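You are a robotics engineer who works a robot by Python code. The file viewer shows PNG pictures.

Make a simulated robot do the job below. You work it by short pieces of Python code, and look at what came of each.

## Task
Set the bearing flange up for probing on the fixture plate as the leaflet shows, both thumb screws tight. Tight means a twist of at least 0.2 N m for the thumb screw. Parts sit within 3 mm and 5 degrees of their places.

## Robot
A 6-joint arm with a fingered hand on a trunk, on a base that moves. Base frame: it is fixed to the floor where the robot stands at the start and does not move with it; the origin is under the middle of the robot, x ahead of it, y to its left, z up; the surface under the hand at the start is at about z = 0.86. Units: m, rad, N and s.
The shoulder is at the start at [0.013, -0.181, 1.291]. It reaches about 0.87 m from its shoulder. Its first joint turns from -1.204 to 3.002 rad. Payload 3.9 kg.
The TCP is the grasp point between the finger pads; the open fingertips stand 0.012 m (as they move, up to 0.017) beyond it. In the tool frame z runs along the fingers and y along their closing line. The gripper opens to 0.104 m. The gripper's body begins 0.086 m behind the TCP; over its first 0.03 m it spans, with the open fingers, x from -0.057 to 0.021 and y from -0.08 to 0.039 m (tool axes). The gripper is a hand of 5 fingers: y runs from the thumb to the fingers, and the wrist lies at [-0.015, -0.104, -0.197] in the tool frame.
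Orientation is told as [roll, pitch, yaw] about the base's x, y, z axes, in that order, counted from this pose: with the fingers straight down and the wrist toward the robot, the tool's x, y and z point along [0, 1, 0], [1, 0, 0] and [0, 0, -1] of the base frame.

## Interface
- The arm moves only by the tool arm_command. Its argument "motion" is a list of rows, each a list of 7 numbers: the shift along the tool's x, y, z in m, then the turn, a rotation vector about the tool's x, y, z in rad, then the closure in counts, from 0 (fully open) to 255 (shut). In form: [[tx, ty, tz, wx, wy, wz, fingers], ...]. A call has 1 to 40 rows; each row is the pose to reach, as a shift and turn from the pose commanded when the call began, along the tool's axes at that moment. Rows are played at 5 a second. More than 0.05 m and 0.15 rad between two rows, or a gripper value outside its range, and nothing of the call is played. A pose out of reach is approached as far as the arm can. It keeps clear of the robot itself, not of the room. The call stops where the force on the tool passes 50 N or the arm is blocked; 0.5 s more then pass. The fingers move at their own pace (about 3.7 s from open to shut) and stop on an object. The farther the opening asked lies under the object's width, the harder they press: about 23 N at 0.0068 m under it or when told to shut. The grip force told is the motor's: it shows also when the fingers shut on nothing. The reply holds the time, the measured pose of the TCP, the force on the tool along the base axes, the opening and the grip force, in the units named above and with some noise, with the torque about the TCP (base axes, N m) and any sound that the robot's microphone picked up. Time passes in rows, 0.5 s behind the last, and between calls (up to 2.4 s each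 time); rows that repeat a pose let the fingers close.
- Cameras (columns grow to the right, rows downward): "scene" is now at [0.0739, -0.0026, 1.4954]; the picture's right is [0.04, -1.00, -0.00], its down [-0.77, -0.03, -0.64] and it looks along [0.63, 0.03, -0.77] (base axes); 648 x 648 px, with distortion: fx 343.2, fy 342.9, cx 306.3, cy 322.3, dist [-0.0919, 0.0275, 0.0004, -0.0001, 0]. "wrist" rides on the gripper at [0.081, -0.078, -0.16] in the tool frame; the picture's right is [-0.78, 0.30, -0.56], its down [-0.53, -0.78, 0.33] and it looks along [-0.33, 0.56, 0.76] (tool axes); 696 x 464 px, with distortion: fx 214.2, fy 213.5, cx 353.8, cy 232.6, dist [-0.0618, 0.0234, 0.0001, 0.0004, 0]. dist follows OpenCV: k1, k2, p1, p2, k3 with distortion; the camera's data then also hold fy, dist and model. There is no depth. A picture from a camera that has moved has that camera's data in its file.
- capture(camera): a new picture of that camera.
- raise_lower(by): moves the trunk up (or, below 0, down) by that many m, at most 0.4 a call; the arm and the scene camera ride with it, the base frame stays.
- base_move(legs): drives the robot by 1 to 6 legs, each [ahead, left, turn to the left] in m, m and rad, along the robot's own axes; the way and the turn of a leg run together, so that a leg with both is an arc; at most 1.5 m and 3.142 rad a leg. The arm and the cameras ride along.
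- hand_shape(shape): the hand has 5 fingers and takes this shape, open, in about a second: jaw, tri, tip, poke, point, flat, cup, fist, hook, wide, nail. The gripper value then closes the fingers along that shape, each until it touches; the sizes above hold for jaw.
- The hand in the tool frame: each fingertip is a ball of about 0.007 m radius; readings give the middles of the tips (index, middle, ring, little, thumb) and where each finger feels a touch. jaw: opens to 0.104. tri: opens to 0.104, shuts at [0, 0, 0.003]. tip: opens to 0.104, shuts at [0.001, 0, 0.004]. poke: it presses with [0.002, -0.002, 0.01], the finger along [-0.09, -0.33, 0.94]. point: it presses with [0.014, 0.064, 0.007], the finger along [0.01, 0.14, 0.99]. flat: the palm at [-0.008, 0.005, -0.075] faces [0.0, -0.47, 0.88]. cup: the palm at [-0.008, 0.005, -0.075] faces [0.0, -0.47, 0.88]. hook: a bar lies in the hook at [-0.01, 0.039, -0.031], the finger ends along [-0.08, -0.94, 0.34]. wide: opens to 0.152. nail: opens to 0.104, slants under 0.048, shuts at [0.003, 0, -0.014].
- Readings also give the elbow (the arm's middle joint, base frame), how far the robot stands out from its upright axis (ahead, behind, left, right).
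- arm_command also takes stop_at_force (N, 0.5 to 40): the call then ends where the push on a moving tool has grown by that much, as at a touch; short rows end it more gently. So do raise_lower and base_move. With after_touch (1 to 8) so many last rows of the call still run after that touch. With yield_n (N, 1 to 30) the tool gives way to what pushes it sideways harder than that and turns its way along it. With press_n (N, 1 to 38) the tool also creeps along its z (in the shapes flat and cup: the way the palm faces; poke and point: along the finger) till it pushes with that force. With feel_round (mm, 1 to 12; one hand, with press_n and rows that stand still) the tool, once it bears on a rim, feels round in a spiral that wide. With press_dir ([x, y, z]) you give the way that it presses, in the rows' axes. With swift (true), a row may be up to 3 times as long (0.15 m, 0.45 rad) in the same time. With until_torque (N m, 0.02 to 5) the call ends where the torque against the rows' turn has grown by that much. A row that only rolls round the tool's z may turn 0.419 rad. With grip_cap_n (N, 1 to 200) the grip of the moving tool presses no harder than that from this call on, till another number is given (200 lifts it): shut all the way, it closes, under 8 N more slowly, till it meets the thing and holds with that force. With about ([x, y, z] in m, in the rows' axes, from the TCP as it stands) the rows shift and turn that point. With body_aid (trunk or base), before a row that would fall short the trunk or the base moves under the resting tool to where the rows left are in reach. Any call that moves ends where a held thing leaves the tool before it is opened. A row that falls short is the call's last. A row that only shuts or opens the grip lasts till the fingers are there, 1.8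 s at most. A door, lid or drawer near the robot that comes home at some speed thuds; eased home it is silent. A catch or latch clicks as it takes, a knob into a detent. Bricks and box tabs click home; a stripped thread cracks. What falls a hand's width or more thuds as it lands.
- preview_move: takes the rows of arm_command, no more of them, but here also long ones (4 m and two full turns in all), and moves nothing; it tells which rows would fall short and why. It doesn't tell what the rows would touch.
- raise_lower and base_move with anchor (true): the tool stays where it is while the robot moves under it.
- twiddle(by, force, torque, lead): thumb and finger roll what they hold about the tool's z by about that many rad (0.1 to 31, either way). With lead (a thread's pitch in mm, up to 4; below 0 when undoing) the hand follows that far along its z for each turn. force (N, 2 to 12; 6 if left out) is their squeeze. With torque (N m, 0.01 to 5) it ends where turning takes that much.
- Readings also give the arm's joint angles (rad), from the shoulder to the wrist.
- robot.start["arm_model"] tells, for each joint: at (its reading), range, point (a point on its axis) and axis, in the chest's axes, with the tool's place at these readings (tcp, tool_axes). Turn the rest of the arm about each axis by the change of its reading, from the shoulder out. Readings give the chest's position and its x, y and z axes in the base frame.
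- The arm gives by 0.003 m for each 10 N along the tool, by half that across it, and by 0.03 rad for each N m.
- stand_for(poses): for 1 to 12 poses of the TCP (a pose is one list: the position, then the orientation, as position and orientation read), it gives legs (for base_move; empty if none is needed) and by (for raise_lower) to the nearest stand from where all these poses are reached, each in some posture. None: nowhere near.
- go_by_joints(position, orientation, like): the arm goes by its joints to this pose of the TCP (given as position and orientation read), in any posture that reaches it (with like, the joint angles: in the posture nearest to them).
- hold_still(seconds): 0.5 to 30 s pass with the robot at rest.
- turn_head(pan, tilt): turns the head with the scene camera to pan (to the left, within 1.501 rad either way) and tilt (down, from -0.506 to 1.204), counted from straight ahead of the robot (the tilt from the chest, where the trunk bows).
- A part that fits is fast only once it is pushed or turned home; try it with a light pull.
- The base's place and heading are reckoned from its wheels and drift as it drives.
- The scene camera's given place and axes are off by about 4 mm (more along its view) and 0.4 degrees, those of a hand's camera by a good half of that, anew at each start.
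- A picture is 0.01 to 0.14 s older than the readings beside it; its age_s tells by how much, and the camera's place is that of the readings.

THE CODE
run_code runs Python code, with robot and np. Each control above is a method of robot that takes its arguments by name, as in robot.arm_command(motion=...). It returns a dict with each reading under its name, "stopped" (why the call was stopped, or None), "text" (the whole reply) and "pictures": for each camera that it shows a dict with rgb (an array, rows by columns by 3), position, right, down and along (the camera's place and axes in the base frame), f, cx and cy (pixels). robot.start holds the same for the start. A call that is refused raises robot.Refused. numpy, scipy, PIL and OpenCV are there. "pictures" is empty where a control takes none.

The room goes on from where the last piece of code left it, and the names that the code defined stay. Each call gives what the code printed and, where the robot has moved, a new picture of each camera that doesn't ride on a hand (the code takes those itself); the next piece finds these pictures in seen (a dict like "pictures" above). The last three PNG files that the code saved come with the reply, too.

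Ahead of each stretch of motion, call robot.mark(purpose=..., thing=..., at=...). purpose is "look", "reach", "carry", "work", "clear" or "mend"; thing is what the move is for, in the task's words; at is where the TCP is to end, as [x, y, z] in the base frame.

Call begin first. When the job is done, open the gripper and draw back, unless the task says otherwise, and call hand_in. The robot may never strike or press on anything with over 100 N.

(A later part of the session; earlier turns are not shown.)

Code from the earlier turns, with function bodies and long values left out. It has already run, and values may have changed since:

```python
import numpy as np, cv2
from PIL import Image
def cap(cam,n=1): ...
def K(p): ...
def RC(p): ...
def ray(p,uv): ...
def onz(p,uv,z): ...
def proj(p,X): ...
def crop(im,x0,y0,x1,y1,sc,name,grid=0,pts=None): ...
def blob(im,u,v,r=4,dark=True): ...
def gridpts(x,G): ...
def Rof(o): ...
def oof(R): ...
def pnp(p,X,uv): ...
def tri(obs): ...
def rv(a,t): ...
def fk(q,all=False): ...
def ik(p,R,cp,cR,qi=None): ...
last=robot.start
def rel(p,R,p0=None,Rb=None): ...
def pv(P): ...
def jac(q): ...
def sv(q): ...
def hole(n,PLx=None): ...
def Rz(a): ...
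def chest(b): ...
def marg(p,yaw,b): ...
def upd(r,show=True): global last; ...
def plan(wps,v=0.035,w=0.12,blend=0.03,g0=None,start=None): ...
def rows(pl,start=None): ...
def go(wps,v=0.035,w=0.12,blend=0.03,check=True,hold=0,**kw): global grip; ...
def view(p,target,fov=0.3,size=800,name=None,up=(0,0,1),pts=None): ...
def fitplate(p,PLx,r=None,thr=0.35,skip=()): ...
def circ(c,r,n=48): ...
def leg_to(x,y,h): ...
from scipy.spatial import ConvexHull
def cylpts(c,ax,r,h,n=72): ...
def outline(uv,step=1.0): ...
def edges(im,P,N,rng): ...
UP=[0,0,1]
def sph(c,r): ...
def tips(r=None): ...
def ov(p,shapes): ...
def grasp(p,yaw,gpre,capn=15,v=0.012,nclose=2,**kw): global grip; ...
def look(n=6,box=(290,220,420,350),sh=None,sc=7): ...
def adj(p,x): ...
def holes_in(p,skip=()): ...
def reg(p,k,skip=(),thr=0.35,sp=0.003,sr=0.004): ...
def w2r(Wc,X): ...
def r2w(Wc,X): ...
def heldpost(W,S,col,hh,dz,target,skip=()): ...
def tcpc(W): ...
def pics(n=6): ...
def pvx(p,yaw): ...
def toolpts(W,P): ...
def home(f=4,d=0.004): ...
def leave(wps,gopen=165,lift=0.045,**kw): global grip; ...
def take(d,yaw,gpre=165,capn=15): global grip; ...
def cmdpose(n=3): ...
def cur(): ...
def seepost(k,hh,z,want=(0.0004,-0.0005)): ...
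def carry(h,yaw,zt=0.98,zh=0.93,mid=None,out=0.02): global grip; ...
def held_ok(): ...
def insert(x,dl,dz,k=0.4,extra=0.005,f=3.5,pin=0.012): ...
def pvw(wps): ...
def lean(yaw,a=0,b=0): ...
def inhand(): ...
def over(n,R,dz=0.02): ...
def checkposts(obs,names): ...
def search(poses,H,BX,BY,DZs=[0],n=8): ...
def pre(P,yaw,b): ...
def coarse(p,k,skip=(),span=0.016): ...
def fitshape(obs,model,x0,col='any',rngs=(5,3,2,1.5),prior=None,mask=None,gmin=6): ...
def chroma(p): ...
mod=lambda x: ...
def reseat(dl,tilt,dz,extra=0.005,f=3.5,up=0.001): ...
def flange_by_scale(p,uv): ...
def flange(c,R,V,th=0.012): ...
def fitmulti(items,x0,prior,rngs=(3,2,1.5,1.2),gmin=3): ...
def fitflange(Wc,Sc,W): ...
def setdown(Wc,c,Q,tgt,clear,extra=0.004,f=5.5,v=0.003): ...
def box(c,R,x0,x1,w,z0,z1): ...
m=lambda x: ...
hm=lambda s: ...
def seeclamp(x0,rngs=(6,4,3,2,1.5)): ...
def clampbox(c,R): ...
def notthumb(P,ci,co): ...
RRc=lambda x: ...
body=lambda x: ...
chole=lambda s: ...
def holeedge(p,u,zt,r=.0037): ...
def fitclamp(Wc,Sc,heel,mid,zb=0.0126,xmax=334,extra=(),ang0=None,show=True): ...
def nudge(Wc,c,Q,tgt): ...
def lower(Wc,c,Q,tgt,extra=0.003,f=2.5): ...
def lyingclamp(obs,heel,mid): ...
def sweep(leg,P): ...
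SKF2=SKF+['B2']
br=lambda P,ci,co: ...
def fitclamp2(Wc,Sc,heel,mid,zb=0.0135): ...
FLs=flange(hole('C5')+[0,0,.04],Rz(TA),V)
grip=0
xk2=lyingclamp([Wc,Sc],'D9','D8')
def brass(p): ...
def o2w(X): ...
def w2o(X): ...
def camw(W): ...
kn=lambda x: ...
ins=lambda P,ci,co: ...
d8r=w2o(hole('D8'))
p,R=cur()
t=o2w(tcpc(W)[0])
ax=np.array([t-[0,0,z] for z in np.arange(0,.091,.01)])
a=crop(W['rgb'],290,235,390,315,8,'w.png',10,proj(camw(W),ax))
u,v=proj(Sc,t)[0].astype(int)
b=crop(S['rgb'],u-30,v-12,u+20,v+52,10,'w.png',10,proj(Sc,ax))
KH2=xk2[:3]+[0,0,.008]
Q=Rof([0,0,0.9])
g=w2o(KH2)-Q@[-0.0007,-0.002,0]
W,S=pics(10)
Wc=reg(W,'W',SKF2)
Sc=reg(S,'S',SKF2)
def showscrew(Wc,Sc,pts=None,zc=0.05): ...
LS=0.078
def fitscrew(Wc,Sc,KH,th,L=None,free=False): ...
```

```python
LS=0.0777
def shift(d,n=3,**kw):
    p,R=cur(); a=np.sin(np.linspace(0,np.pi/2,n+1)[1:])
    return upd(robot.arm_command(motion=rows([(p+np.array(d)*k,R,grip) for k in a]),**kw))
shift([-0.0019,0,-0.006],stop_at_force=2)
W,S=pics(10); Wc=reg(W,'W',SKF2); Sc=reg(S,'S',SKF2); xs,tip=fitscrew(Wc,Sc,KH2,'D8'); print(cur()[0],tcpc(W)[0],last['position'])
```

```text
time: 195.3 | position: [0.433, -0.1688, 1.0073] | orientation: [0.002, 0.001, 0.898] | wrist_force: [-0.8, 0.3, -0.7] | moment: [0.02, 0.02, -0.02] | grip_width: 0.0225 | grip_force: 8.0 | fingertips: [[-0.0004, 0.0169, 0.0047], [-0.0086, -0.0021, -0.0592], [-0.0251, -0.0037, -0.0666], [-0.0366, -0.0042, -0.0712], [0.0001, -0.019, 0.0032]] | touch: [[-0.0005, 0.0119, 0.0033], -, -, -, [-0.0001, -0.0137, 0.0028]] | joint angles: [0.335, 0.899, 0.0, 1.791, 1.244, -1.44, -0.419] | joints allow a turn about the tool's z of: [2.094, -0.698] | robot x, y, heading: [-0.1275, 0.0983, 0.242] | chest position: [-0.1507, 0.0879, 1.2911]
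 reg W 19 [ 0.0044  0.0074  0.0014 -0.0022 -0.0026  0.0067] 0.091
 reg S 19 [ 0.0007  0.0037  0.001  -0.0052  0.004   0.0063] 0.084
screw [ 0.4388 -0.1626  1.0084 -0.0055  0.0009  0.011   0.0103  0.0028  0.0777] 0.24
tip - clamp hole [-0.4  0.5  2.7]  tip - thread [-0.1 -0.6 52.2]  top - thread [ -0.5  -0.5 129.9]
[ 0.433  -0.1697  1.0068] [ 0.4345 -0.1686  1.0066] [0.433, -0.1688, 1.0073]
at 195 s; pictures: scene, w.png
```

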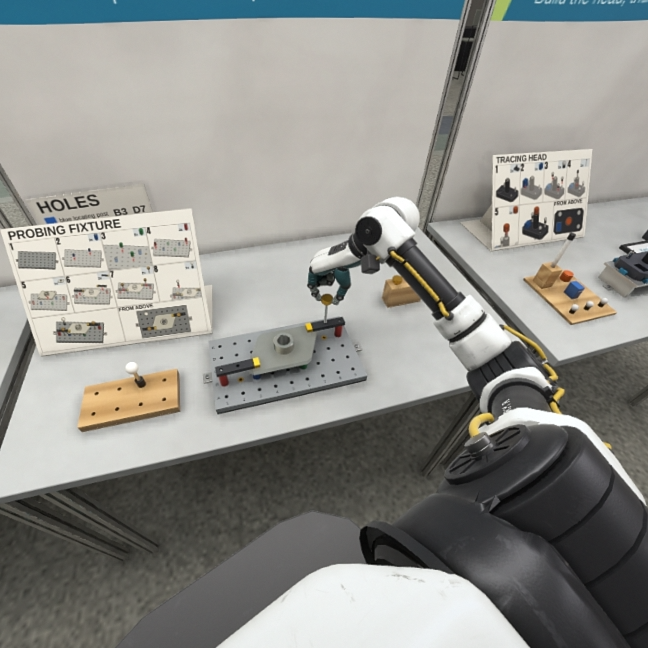

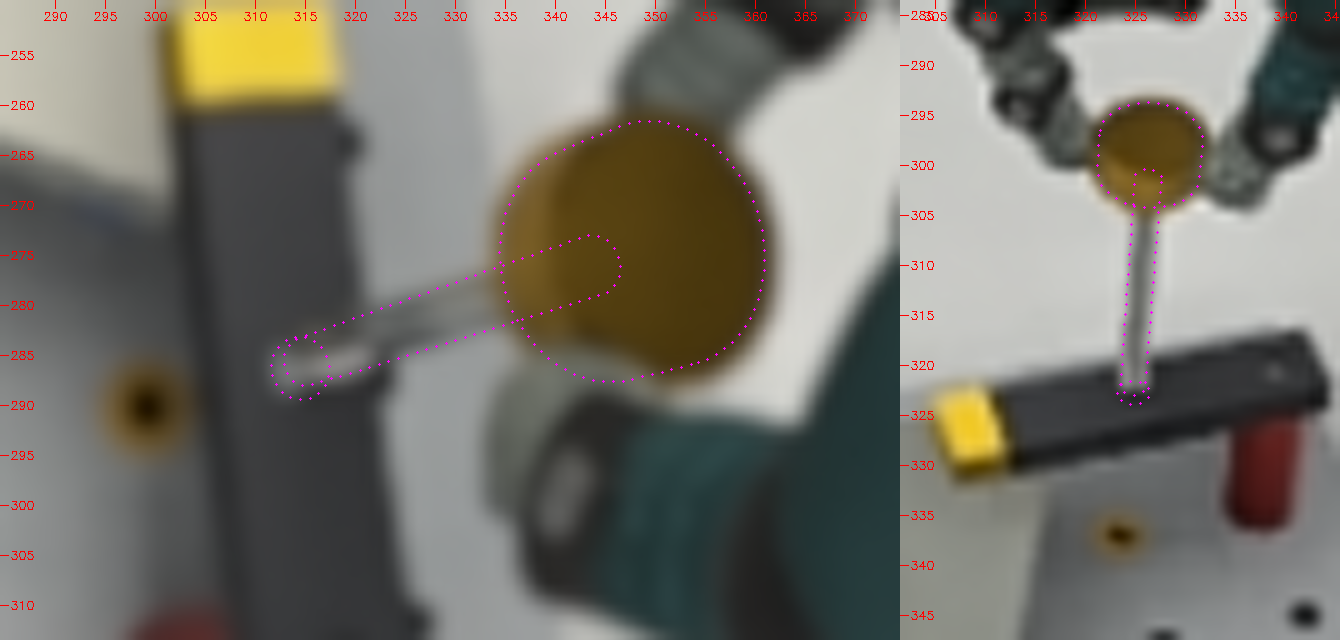

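```python
p,R=cur()
go([(p+[0,0.0002,-0.048],R,255)],v=0.0048,stop_at_force=2)
W,S=pics(10); Wc=reg(W,'W',SKF2+['D8']); Sc=reg(S,'S',SKF2+['D8']); xs,tip=fitscrew(Wc,Sc,KH2,'D8'); print(cur()[0],tcpc(W)[0],last['position'])
```

```text
time: 198.4 | position: [0.4335, -0.1705, 0.9589] | orientation: [0.002, 0.001, 0.898] | wrist_force: [0.9, 0.6, -0.2] | moment: [-0.02, -0.01, -0.03] | grip_width: 0.0225 | grip_force: 7.6 | fingertips: [[-0.0004, 0.0169, 0.0047], [-0.0086, -0.0021, -0.0592], [-0.0251, -0.0037, -0.0666], [-0.0366, -0.0042, -0.0712], [-0.0014, -0.0189, 0.0034]] | touch: [[-0.0018, 0.0118, 0.0046], -, -, -, [0.0006, -0.0131, 0.0031]] | joint angles: [0.274, 0.834, 0.0, 1.738, 1.185, -1.377, -0.492] | joints allow a turn about the tool's z of: [2.443, -0.873] | robot x, y, heading: [-0.1275, 0.0983, 0.242] | chest position: [-0.1508, 0.0879, 1.2911]
 reg W 18 [ 0.004   0.0083  0.0016 -0.0023 -0.0037  0.0069] 0.086
 reg S 19 [ 0.0007  0.0036  0.0012 -0.0051  0.0042  0.0062] 0.081
screw [ 0.4371 -0.1622  0.96    0.0107 -0.0028  0.0116  0.0117  0.0027  0.0777] 0.37
tip - clamp hole [ -3.4   1.3 -45.7]  tip - thread [-3.1  0.2  3.8]  top - thread [-2.2 -0.1 81.5]
[ 0.433  -0.1696  0.9588] [ 0.4336 -0.169   0.958 ] [0.4335, -0.1705, 0.9589]
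at 198 s; pictures: scene, w.png
```

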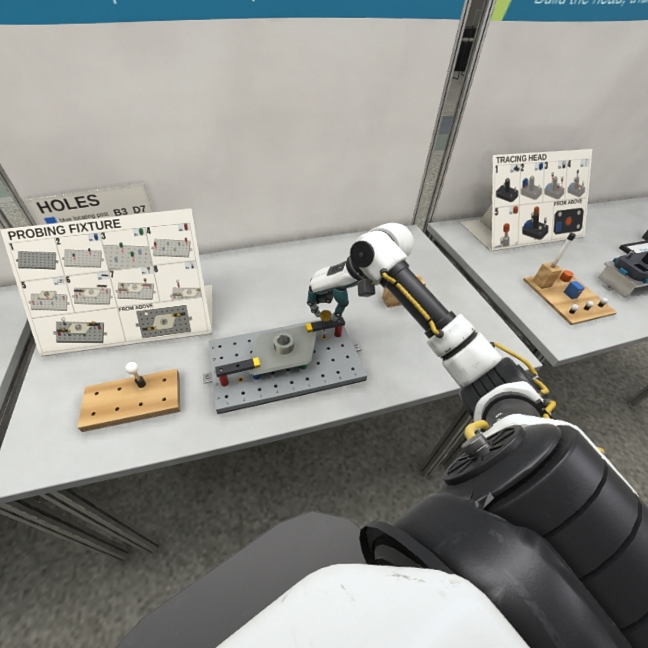

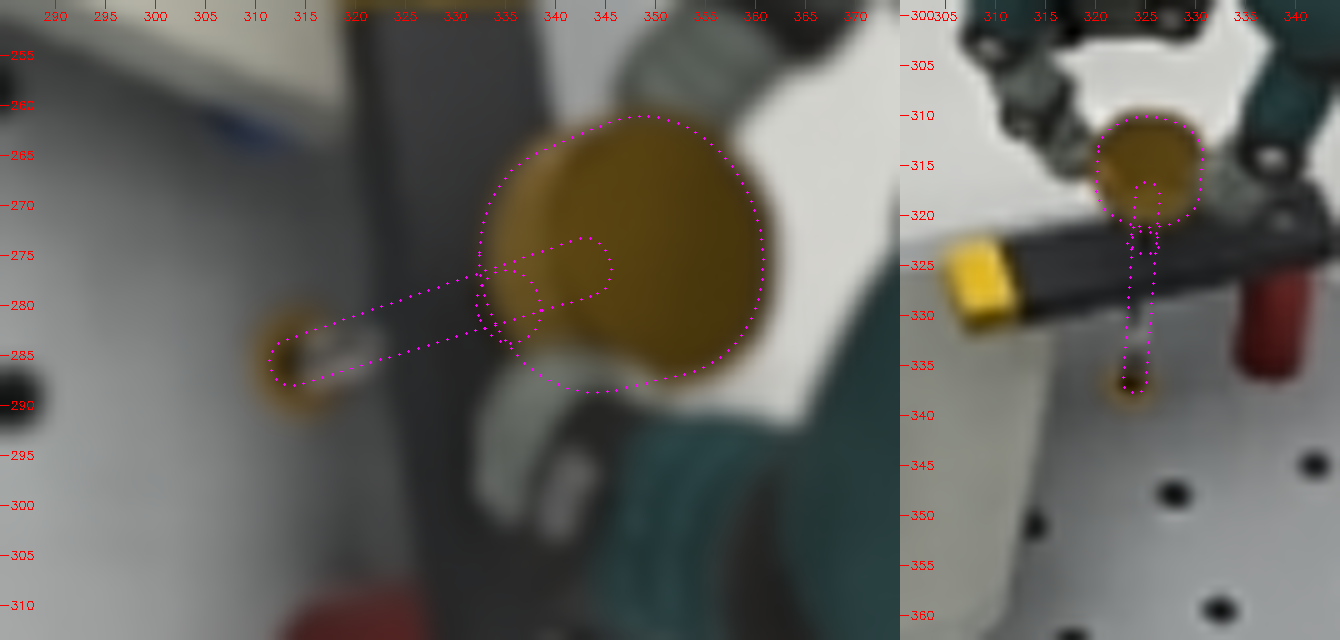

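```python
def enh(im): 
    return im
def zoomtip(Wc,Sc,th,z):
    out=[]
    for q in (Wc,Sc):
        u,v=proj(q,hole(th)+[0,0,.005])[0].astype(int); im=q['rgb']; sub=im[v-12:v+12,u-12:u+12]; im=(im-sub.min())/(sub.max()-sub.min())*255
        out.append(crop(im,u-12,v-12,u+12,v+12,26,'w.png',2,ov(q,[cylpts(hole(th)+[0,0,z],UP,.0025,.03),circ(hole(th),.0025)])))
    Image.fromarray(np.hstack(out)).save('w.png')
zoomtip(Wc,Sc,'D8',0.0038)
t,e=tri([(Wc,(316.2,285.9)),(Sc,(324.1,335.0))]); print((t-hole('D8'))*1000,e)
```

```text
[-2.04   -0.657   9.1039] [array([ 0.2, -0.2]), array([0.1, 0.1])]
at 198 s; pictures: w.png
```

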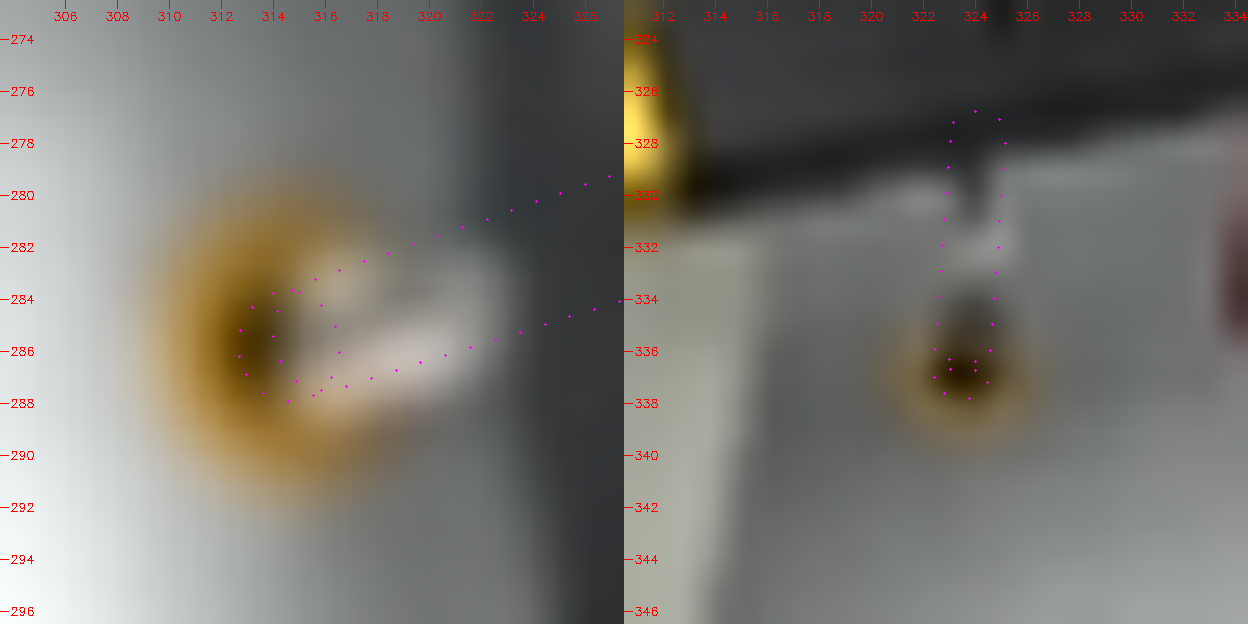

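```python
p,R=cur()
upd(robot.arm_command(motion=rows([(p+[0.0002,0.0002,-z],R,255) for z in np.arange(1,8)*0.002]),stop_at_force=2.5))
W,S=pics(10); Wc=reg(W,'W',SKF2+['D8']); Sc=reg(S,'S',SKF2+['D8'])
def knob(Wc,Sc,th,z0=None,pz=.003):
    pt,Rt=tcpc(Wc['raw']); t=r2w(Wc,pt); c=np.r_[hole(th)[:2],t[2]+.0005 if z0 is None else z0]
    kn=lambda x:cylpts(x[:3]-[0,0,x[4]],UP,x[3],x[4])
    def ch(p):
        q=dict(p); im=p['rgb']; c=np.clip(im[...,0]-im[...,2],0,45)*4; q['rgb']=np.stack([c,c,c],-1); return q
    x,e,D=fitmulti([(ch(Wc),kn,1,ins),(ch(Sc),kn,1.5,ins)],np.r_[c,.012,.011],[.003,.003,pz,.0005,.0005],rngs=(3,2,1.5))
    print('knob top - thread',((x[:3]-hole(th))*1000).round(1),x[3:],round(e,2),'TCP - thread',((t-hole(th))*1000).round(1))
    out=[]
    for q,r in ((Wc,35),(Sc,25)):
        u,v=proj(q,x[:3]-[0,0,.02])[0].astype(int); out.append(crop(q['rgb'],u-r,v-r,u+r,v+r,350//r,'k.png',10,ov(q,[kn(x)])))
    Image.fromarray(np.hstack(out)).save('k.png'); return x
xk=knob(Wc,Sc,'D8',pz=.0005); zoomtip(Wc,Sc,'D8',0.0); print(cur()[0])
```

```text
time: 200.3 | position: [0.4321, -0.1709, 0.9494] | orientation: [0.002, 0.001, 0.898] | wrist_force: [0.0, -0.6, -0.3] | moment: [0.0, -0.01, 0.0] | grip_width: 0.0225 | grip_force: 7.7 | fingertips: [[-0.0004, 0.0169, 0.0047], [-0.0086, -0.0021, -0.0592], [-0.0251, -0.0037, -0.0666], [-0.0366, -0.0042, -0.0712], [-0.0014, -0.0189, 0.0034]] | touch: [[-0.0008, 0.012, 0.0037], -, -, -, [-0.0002, -0.0129, 0.0028]] | joint angles: [0.274, 0.813, 0.0, 1.719, 1.168, -1.372, -0.513] | joints allow a turn about the tool's z of: [2.443, -0.873] | robot x, y, heading: [-0.1275, 0.0982, 0.242] | chest position: [-0.1511, 0.0879, 1.2911] | stopped in row 7: the force on the tool changed by as much as was asked; the commanded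 pose now lies on the row's line, as far along as the tool got
 reg W 19 [ 0.005   0.0098  0.0019  0.0002 -0.0022  0.0097] 0.128
 reg S 19 [ 0.001   0.0035  0.0018 -0.005   0.0049  0.0064] 0.084
knob top - thread [-1.1  0.3 72.6] [0.0122 0.011 ] 0.26 TCP - thread [-0.1  2.1 72.1]
[ 0.4333 -0.1694  0.9486]
at 200 s; pictures: scene, k.png, w.png
```

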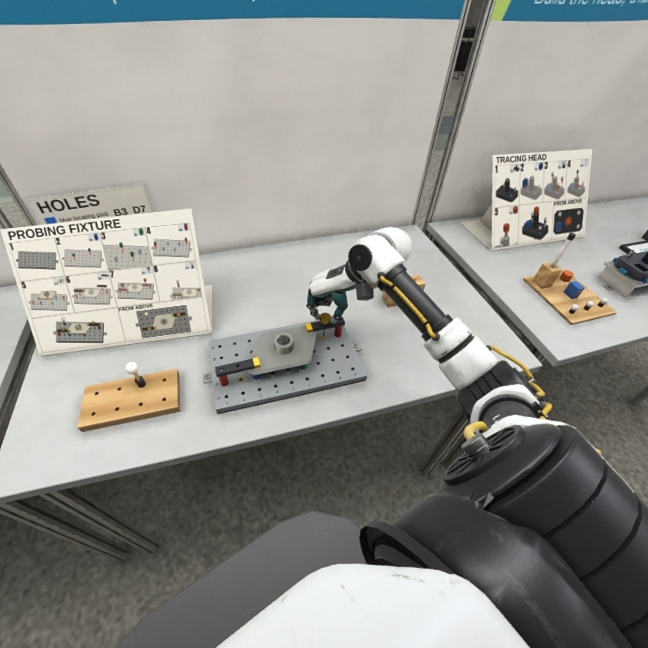

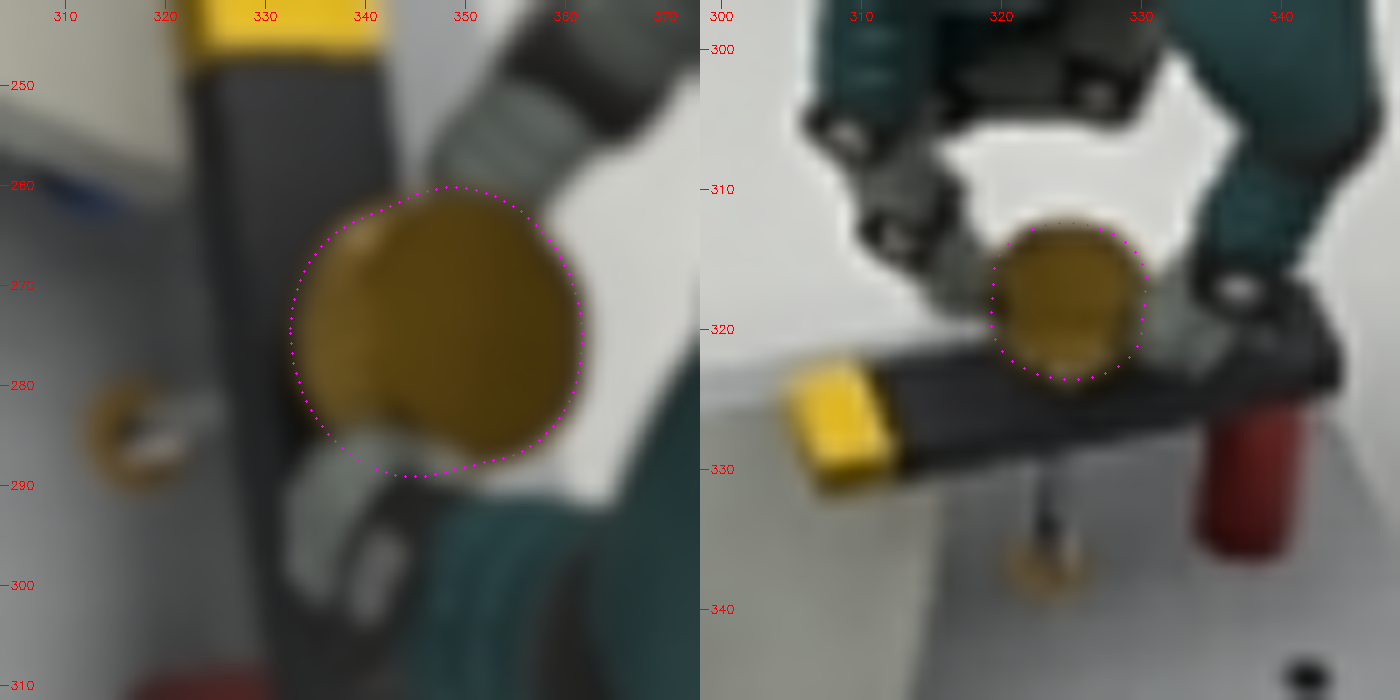

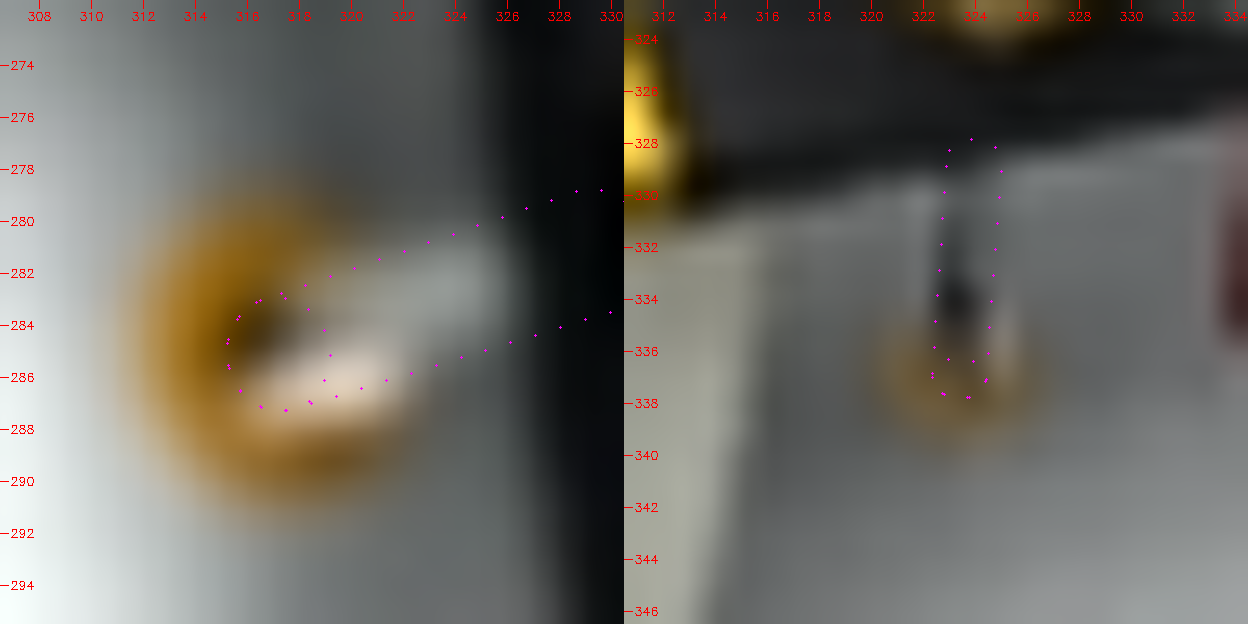

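```python
p,R=cur()
robot.mark(purpose='work',thing='thumb screw',at=[p[0],p[1],0.941])
upd(robot.twiddle(by=12.6,lead=1.0,torque=0.3))
W,S=pics(10); Wc=reg(W,'W',SKF2+['D8']); Sc=reg(S,'S',SKF2+['D8']); xk=knob(Wc,Sc,'D8')
```

```text
time: 236.3 | position: [0.4336, -0.1695, 0.9478] | orientation: [0.002, 0.001, 0.898] | wrist_force: [0.6, 0.5, -1.4] | moment: [0.02, -0.01, 0.0] | grip_width: 0.0309 | grip_force: 0.0 | fingertips: [[0.0054, 0.0205, 0.0036], [-0.0088, -0.0033, -0.0507], [-0.0249, -0.0046, -0.059], [-0.0374, -0.0068, -0.0659], [-0.0061, -0.021, 0.0038]] | joint angles: [0.269, 0.813, 0.0, 1.717, 1.168, -1.367, -0.517] | robot x, y, heading: [-0.1275, 0.0983, 0.242] | chest position: [-0.1509, 0.088, 1.2911] | fingers rolled: 12.549 | strokes: 18
 reg W 18 [ 0.0056  0.0099  0.0014 -0.0015 -0.0035  0.008 ] 0.128
 reg S 19 [ 0.0009  0.0034  0.0011 -0.0048  0.0043  0.0065] 0.084
knob top - thread [-0.5  0.  68.8] [0.0124 0.011 ] 0.19 TCP - thread [-0.4  2.  70.1]
at 236 s; pictures: scene, k.png
```

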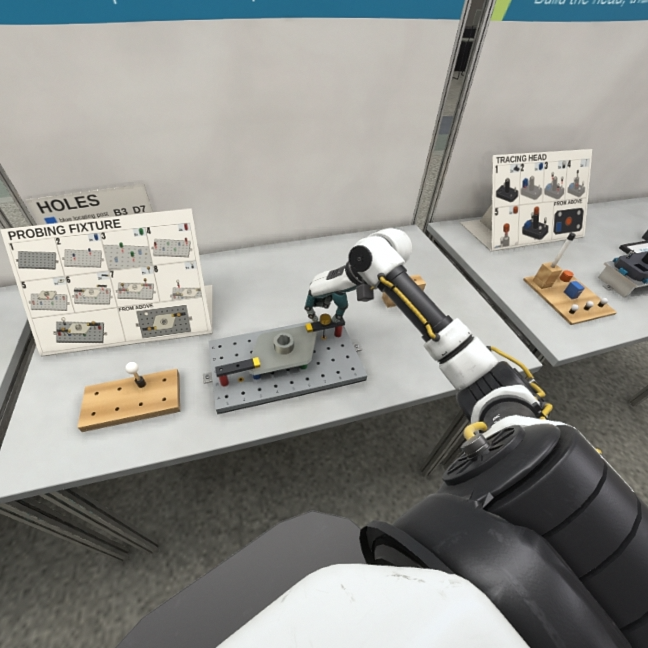

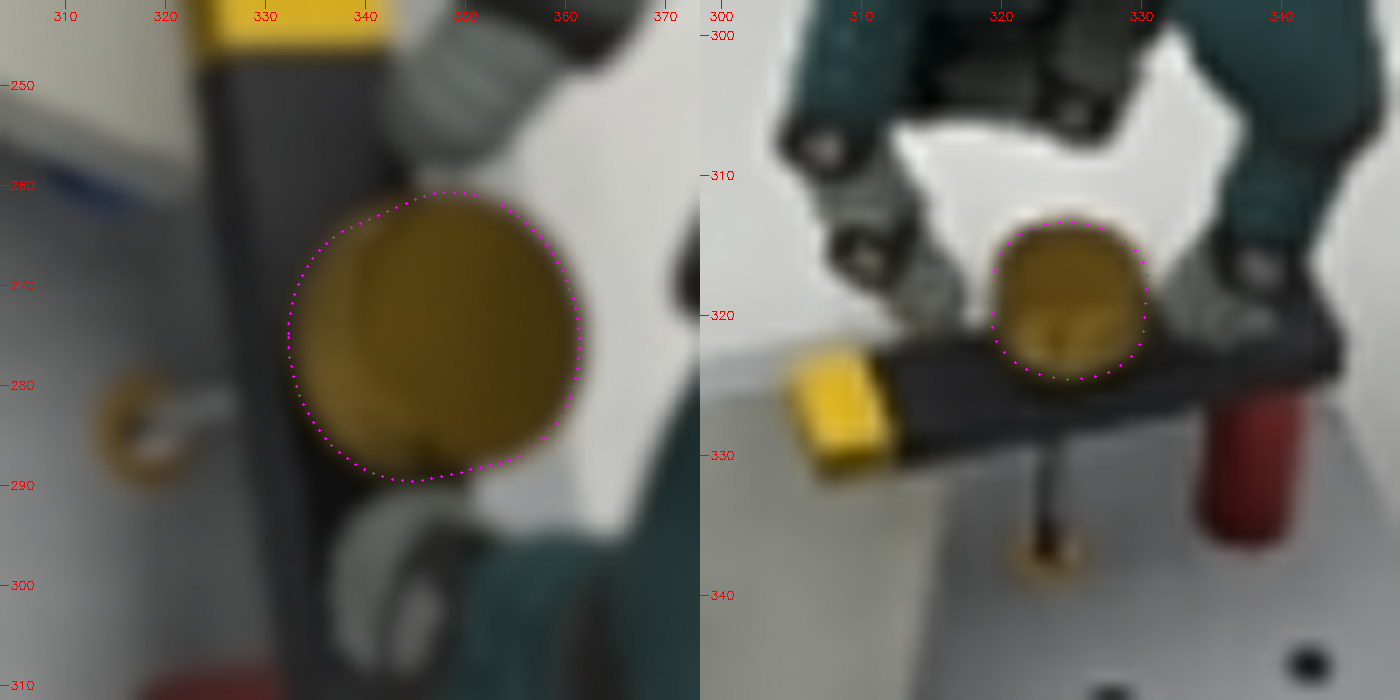

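```python
upd(robot.twiddle(by=20,lead=1.4,torque=0.3))
W,S=pics(10); Wc=reg(W,'W',SKF2+['D8']); Sc=reg(S,'S',SKF2+['D8']); xk=knob(Wc,Sc,'D8'); print(last['text'][-400:])
```

```text
time: 306.8 | position: [0.4441, -0.17, 0.945] | orientation: [0.016, 0.004, -1.203] | wrist_force: [-0.1, -0.1, 0.4] | mean force: [2.66, 0.04, -0.49] | moment: [0.0, 0.01, -0.01] | grip_width: 0.0337 | grip_force: 0.1 | fingertips: [[-0.0004, 0.0231, 0.0046], [-0.0077, -0.0045, -0.0485], [-0.0252, -0.0079, -0.0563], [-0.0365, -0.008, -0.0633], [-0.0005, -0.0237, 0.0029]] | joint angles: [0.473, 0.18, 0.0, 1.531, -0.483, -1.819, 1.222] | robot x, y, heading: [-0.1276, 0.0983, 0.242] | chest position: [-0.1522, 0.0895, 1.2908] | fingers rolled: 14.731 | strokes: 22
 reg W 11 [ 0.0064  0.0086  0.0012 -0.0047  0.0039  0.0067] 0.085
 reg S 15 [ 0.0006  0.0037  0.0008 -0.0052  0.0037  0.0065] 0.086
knob top - thread [ 0.2 -1.3 65.2] [0.0124 0.0113] 0.35 TCP - thread [11.  -0.6 67.8]
0, 1.531, -0.483, -1.819, 1.222]
elbow: [0.1106, -0.0867, 1.0131]
trunk travel left (down, up): [-0.394, 0.063]
robot x, y, heading: [-0.1276, 0.0983, 0.242]
stands out: [0.519, 0.324, 0.284, 0.448]
chest position: [-0.1522, 0.0895, 1.2908]
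chest axes: [[0.9702, 0.2421, -0.0129], [-0.2421, 0.9702, 0.0026], [0.0131, 0.0006, 0.9999]]
head pan, tilt: [-0.602, 0.799]
fingers rolled: 14.731
strokes: 22
at 307 s; pictures: scene, k.png
```

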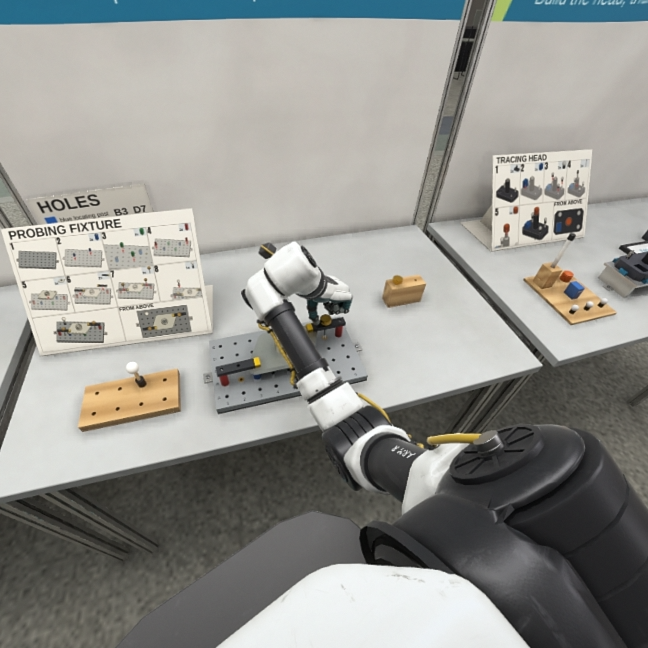

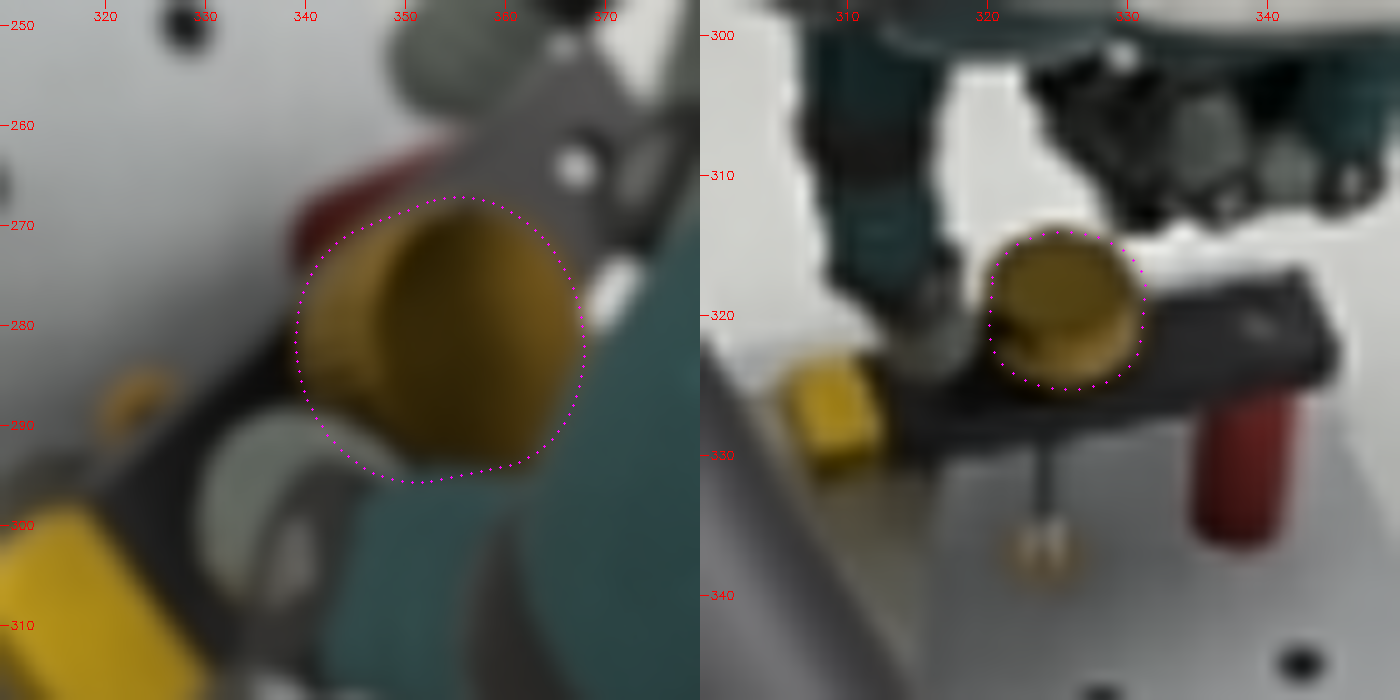

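```python
print({k:v for k,v in last.items() if k not in('pictures','text')})
print(cur()[0],oof(cur()[1]))
K2=clampbox(hole('D8')+[0,0,.041],Rz(-0.086+np.pi/2)); K1=clampbox(hole('B2')+[0,0,.041],Rz(-0.086-np.pi/2))
crop(W['rgb'],130,200,430,464,4,'w.png',50,ov(Wc,[FLs,K2]))
```

```text
{'stopped': None, 'time': 306.8, 'position': [0.4441, -0.17, 0.945], 'orientation': [0.016, 0.004, -1.203], 'wrist_force': [-0.1, -0.1, 0.4], 'mean force': [2.66, 0.04, -0.49], 'moment': [0.0, 0.01, -0.01], 'grip_width': 0.0337, 'grip_force': 0.1, 'shape': 'tip', 'fingertips': [[-0.0004, 0.0231, 0.0046], [-0.0077, -0.0045, -0.0485], [-0.0252, -0.0079, -0.0563], [-0.0365, -0.008, -0.0633], [-0.0005, -0.0237, 0.0029]], 'joint angles': [0.473, 0.18, 0.0, 1.531, -0.483, -1.819, 1.222], 'elbow': [0.1106, -0.0867, 1.0131], 'trunk travel left (down, up)': [-0.394, 0.063], 'robot x, y, heading': [-0.1276, 0.0983, 0.242], 'stands out': [0.519, 0.324, 0.284, 0.448], 'chest position': [-0.1522, 0.0895, 1.2908], 'chest axes': [[0.9702, 0.2421, -0.0129], [-0.2421, 0.9702, 0.0026], [0.0131, 0.0006, 0.9999]], 'head pan, tilt': [-0.602, 0.799], 'fingers rolled': 14.731, 'strokes': 22}
[ 0.4438 -0.17    0.9455] [ 0.015  -0.0002 -1.2051]
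at 307 s; pictures: scene, w.png
```

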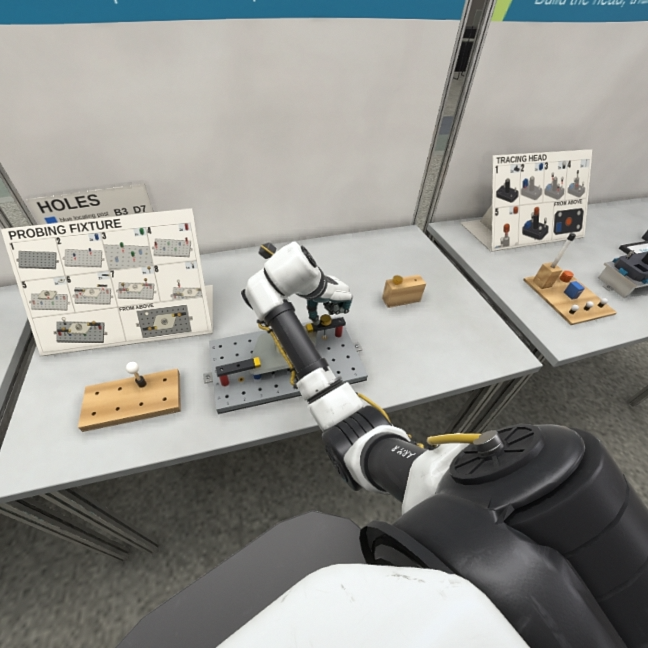

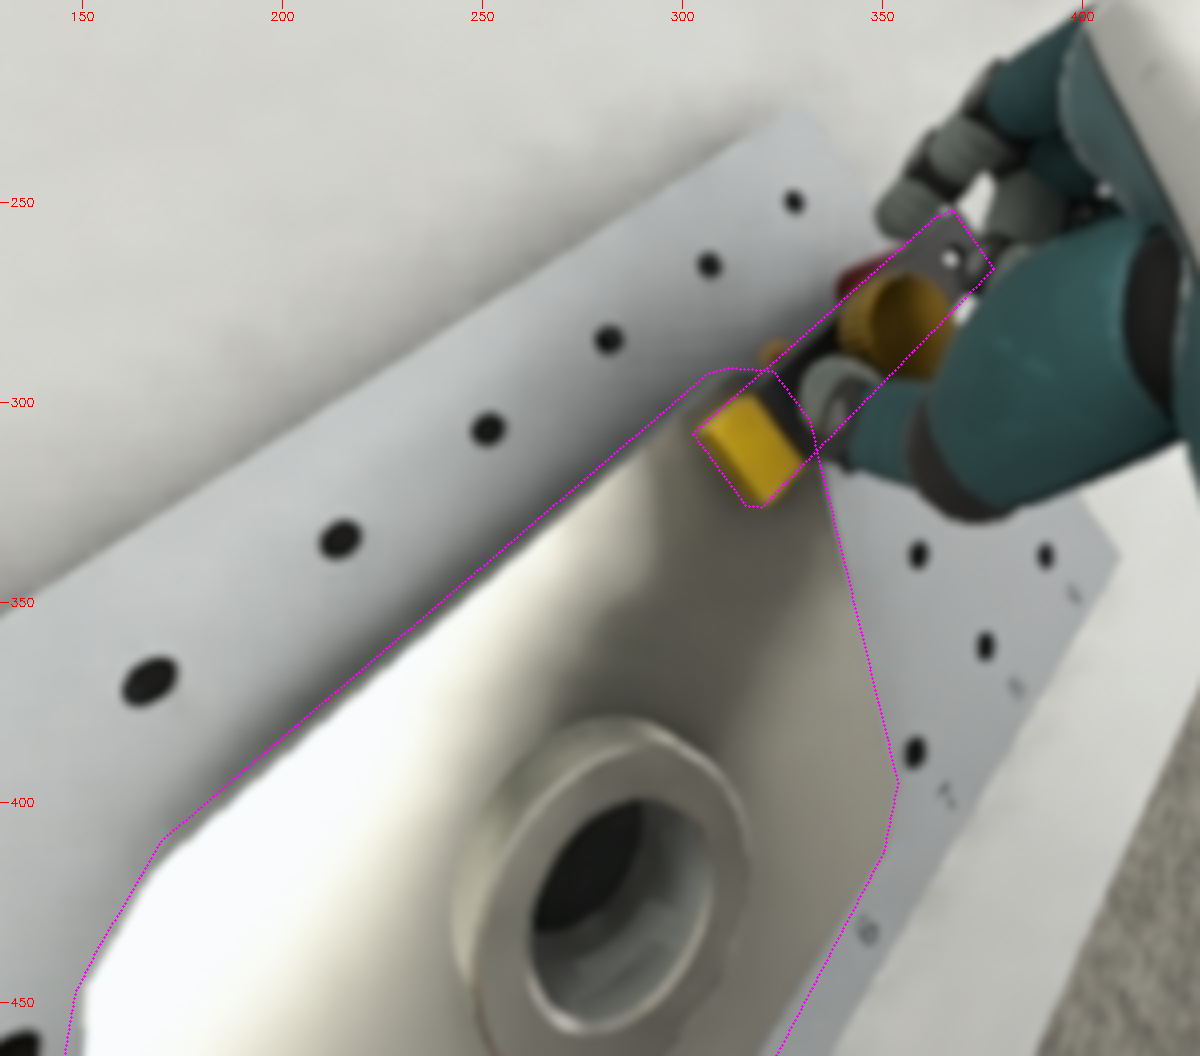

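```python
grip=175
robot.mark(purpose='reach',thing='thumb screw',at=[0.4338,-0.1705,0.9412])
go([([0.4345,-0.1708,0.9445],-0.9,150),([0.4338,-0.1703,0.9412],0.5,150)],v=0.004,w=0.14,blend=0.004)
W,S=pics(10); Wc=reg(W,'W',SKF2+['D8']); Sc=reg(S,'S',SKF2+['D8']); xk=knob(Wc,Sc,'D8',z0=0.9437)
pt,Rt=tcpc(W); print('knob in tool',(Rt.T@(w2r(Wc,xk[:3])-pt)*1000).round(1))
```

```text
time: 310.4 | position: [0.4344, -0.1687, 0.9415] | orientation: [0.002, 0.002, 0.502] | wrist_force: [-0.8, 0.9, 0.4] | moment: [-0.03, -0.02, -0.01] | grip_width: 0.0433 | grip_force: 0.0 | fingertips: [[0.0, 0.0289, 0.0035], [-0.0077, -0.0045, -0.0485], [-0.0248, -0.0065, -0.0548], [-0.0359, -0.0084, -0.0618], [0.0, -0.0287, 0.003]] | joint angles: [0.161, 0.77, 0.0, 1.847, 0.853, -1.271, -0.052] | joints allow a turn about the tool's z of: [2.094, -1.222] | robot x, y, heading: [-0.1275, 0.0983, 0.242] | chest position: [-0.1513, 0.0891, 1.2905]
 reg W 18 [ 0.0064  0.0074  0.0013 -0.0017  0.0007  0.0071] 0.088
 reg S 19 [ 0.0008  0.0031  0.0012 -0.0047  0.0042  0.0068] 0.081
knob top - thread [ 0.5 -0.6 64.6] [0.0123 0.0109] 0.18 TCP - thread [ 0.7  1.6 63.9]
knob in tool [-1.8 -1.2 -0.7]
at 310 s; pictures: scene, k.png
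```

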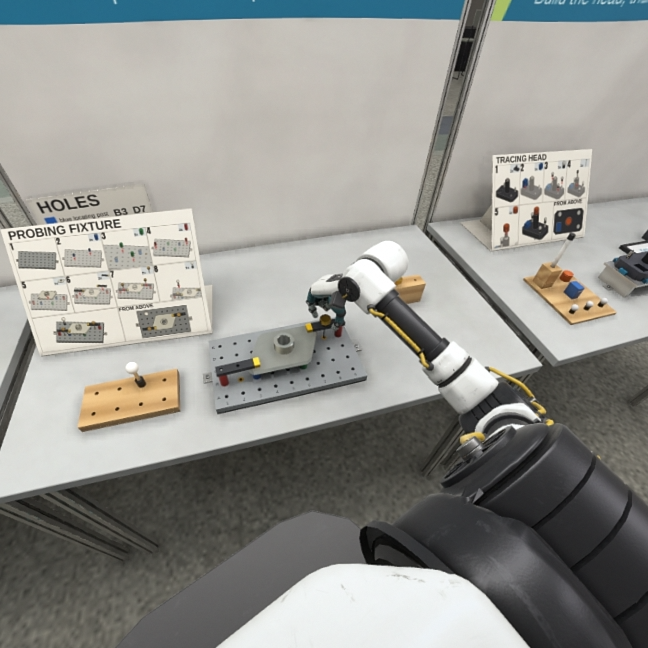

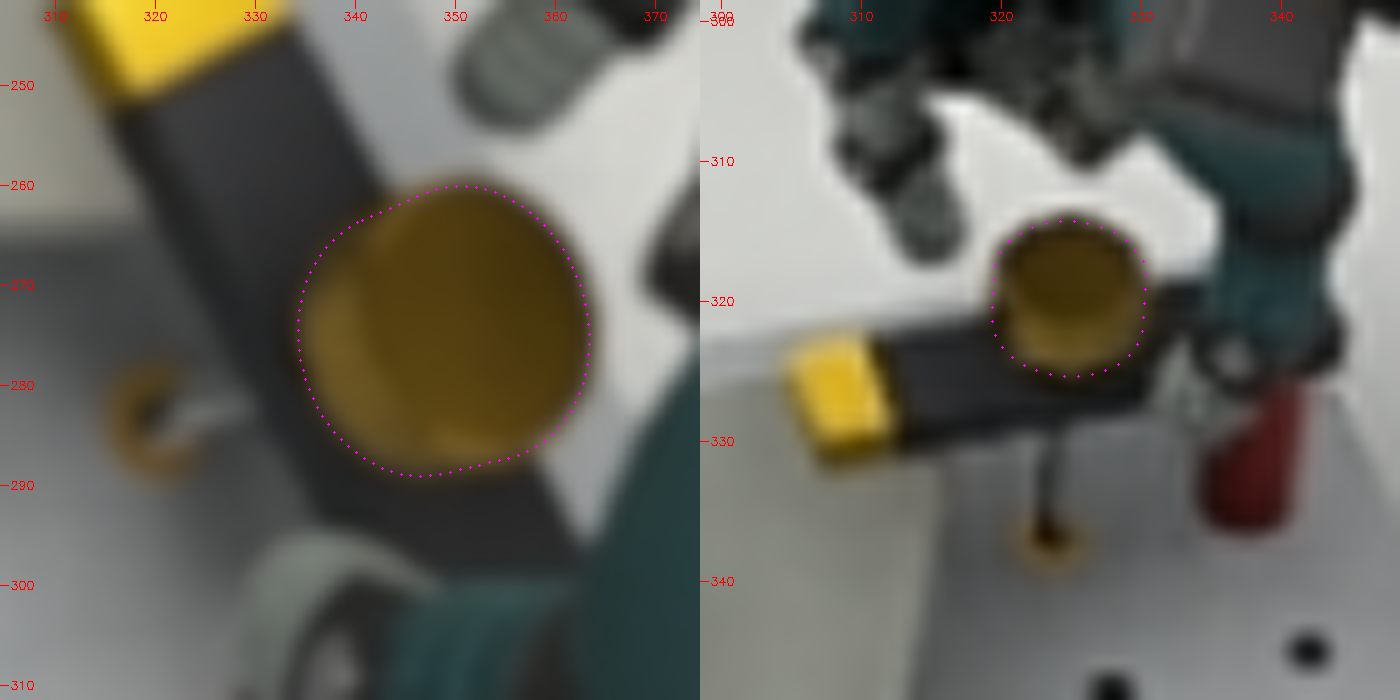

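```python
robot.mark(purpose='work',thing='thumb screw',at=[0.4345,-0.171,0.9412])
upd(robot.arm_command(motion=[[-0.0011,0.0004,0,0,0,0,165],[-0.0011,0.0004,0,0,0,0,255],[-0.0011,0.0004,0,0,0,0,255]],grip_cap_n=200)); grip=255
assert np.linalg.norm(last['wrist_force'])<6
upd(robot.arm_command(motion=[[0,0,0,0,0,0.045*k,255] for k in range(1,15)],until_torque=0.27))
W,S=pics(10); Wc=reg(W,'W',SKF2+['D8']); Sc=reg(S,'S',SKF2+['D8']); xk=knob(Wc,Sc,'D8',z0=0.9432)
```

```text
time: 312.6 | position: [0.4339, -0.1703, 0.9414] | orientation: [0.004, 0.002, 0.502] | wrist_force: [-1.6, 0.5, -0.3] | mean force: [-0.96, 0.13, 0.01] | moment: [0.01, -0.01, -0.01] | grip_width: 0.0184 | grip_force: 22.6 | fingertips: [[0.0005, 0.0156, 0.0044], [-0.0073, -0.0037, -0.056], [-0.0256, -0.0071, -0.0631], [-0.0368, -0.0074, -0.0681], [-0.0001, -0.0171, 0.0034]] | touch: [[-0.0003, 0.0127, 0.0036], -, -, -, [0.0003, -0.0141, 0.0029]] | joint angles: [0.162, 0.771, 0.0, 1.841, 0.857, -1.269, -0.056] | joints allow a turn about the tool's z of: [2.094, -1.222] | robot x, y, heading: [-0.1275, 0.0983, 0.242] | chest position: [-0.1515, 0.0889, 1.2905]
time: 317.5 | position: [0.4344, -0.1717, 0.9422] | orientation: [0.002, -0.001, -0.124] | wrist_force: [-1.1, -2.8, 0.0] | moment: [-0.02, -0.01, 0.23] | grip_width: 0.0187 | grip_force: 23.2 | fingertips: [[0.0025, 0.0159, 0.0041], [-0.0084, -0.0026, -0.0583], [-0.0251, -0.0033, -0.0659], [-0.0365, -0.0062, -0.0695], [0.0016, -0.0162, 0.0032]] | touch: [[0.0017, 0.013, 0.0041], -, -, -, [0.0007, -0.0135, 0.0028]] | joint angles: [0.182, 0.527, 0.0, 1.897, 0.26, -1.452, 0.492] | joints allow a turn about the tool's z of: [1.396, -1.92] | robot x, y, heading: [-0.1275, 0.0983, 0.242] | chest position: [-0.1515, 0.089, 1.2905]
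 reg W 17 [ 0.003   0.0085  0.0007 -0.0027 -0.0002  0.0105] 0.17
 reg S 18 [ 0.0012  0.0029  0.0016 -0.0042  0.005   0.0068] 0.095
knob top - thread [ 0.3 -0.9 65.7] [0.0122 0.0109] 0.71 TCP - thread [ 1.1 -1.3 63.6]
at 317 s; pictures: scene, k.png
```

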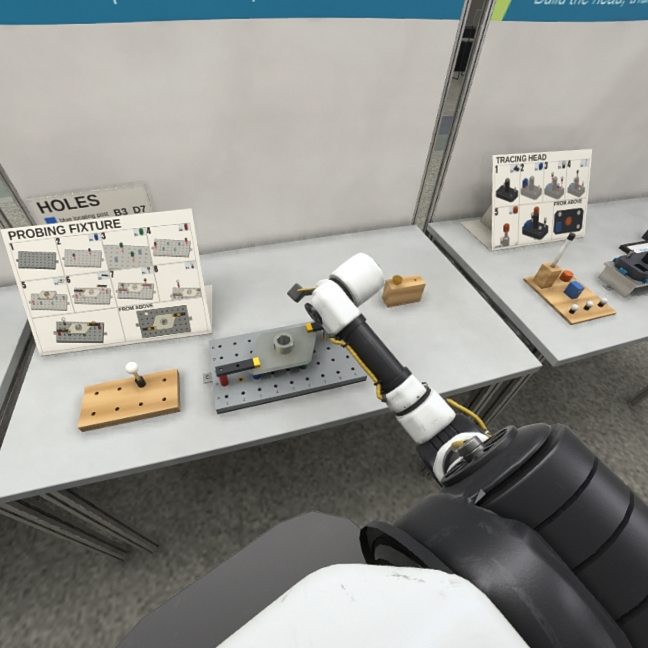

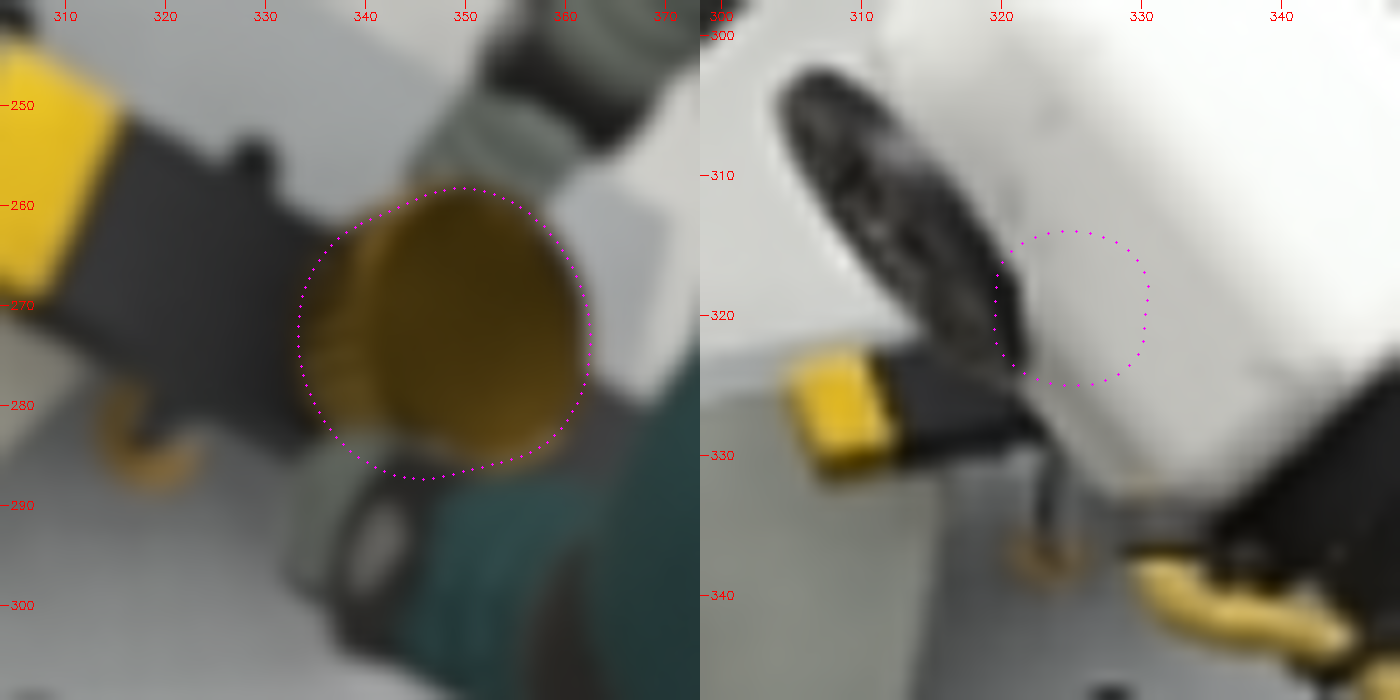

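```python
upd(robot.arm_command(motion=[[-0.0003,0,0,0,0,0.04*k,255] for k in range(1,11)],until_torque=0.07))
```

```text
time: 319.3 | position: [0.4342, -0.1714, 0.942] | orientation: [0.001, 0.005, -0.345] | wrist_force: [-1.9, -0.8, 1.0] | moment: [-0.01, -0.03, 0.27] | grip_width: 0.0184 | grip_force: 23.0 | fingertips: [[0.0025, 0.0159, 0.0041], [-0.0084, -0.0026, -0.0583], [-0.0251, -0.0033, -0.0659], [-0.0365, -0.0062, -0.0695], [0.0016, -0.0162, 0.0032]] | touch: [[0.0021, 0.0126, 0.0036], -, -, -, [0.0022, -0.0131, 0.0033]] | joint angles: [0.227, 0.424, 0.0, 1.862, 0.063, -1.541, 0.628] | joints allow a turn about the tool's z of: [1.222, -2.094] | robot x, y, heading: [-0.1275, 0.0982, 0.242] | chest position: [-0.1518, 0.0893, 1.2905] | stopped in row 7: the torque grew by the amount asked; the commanded pose is now the measured one
at 319 s; pictures: scene
```

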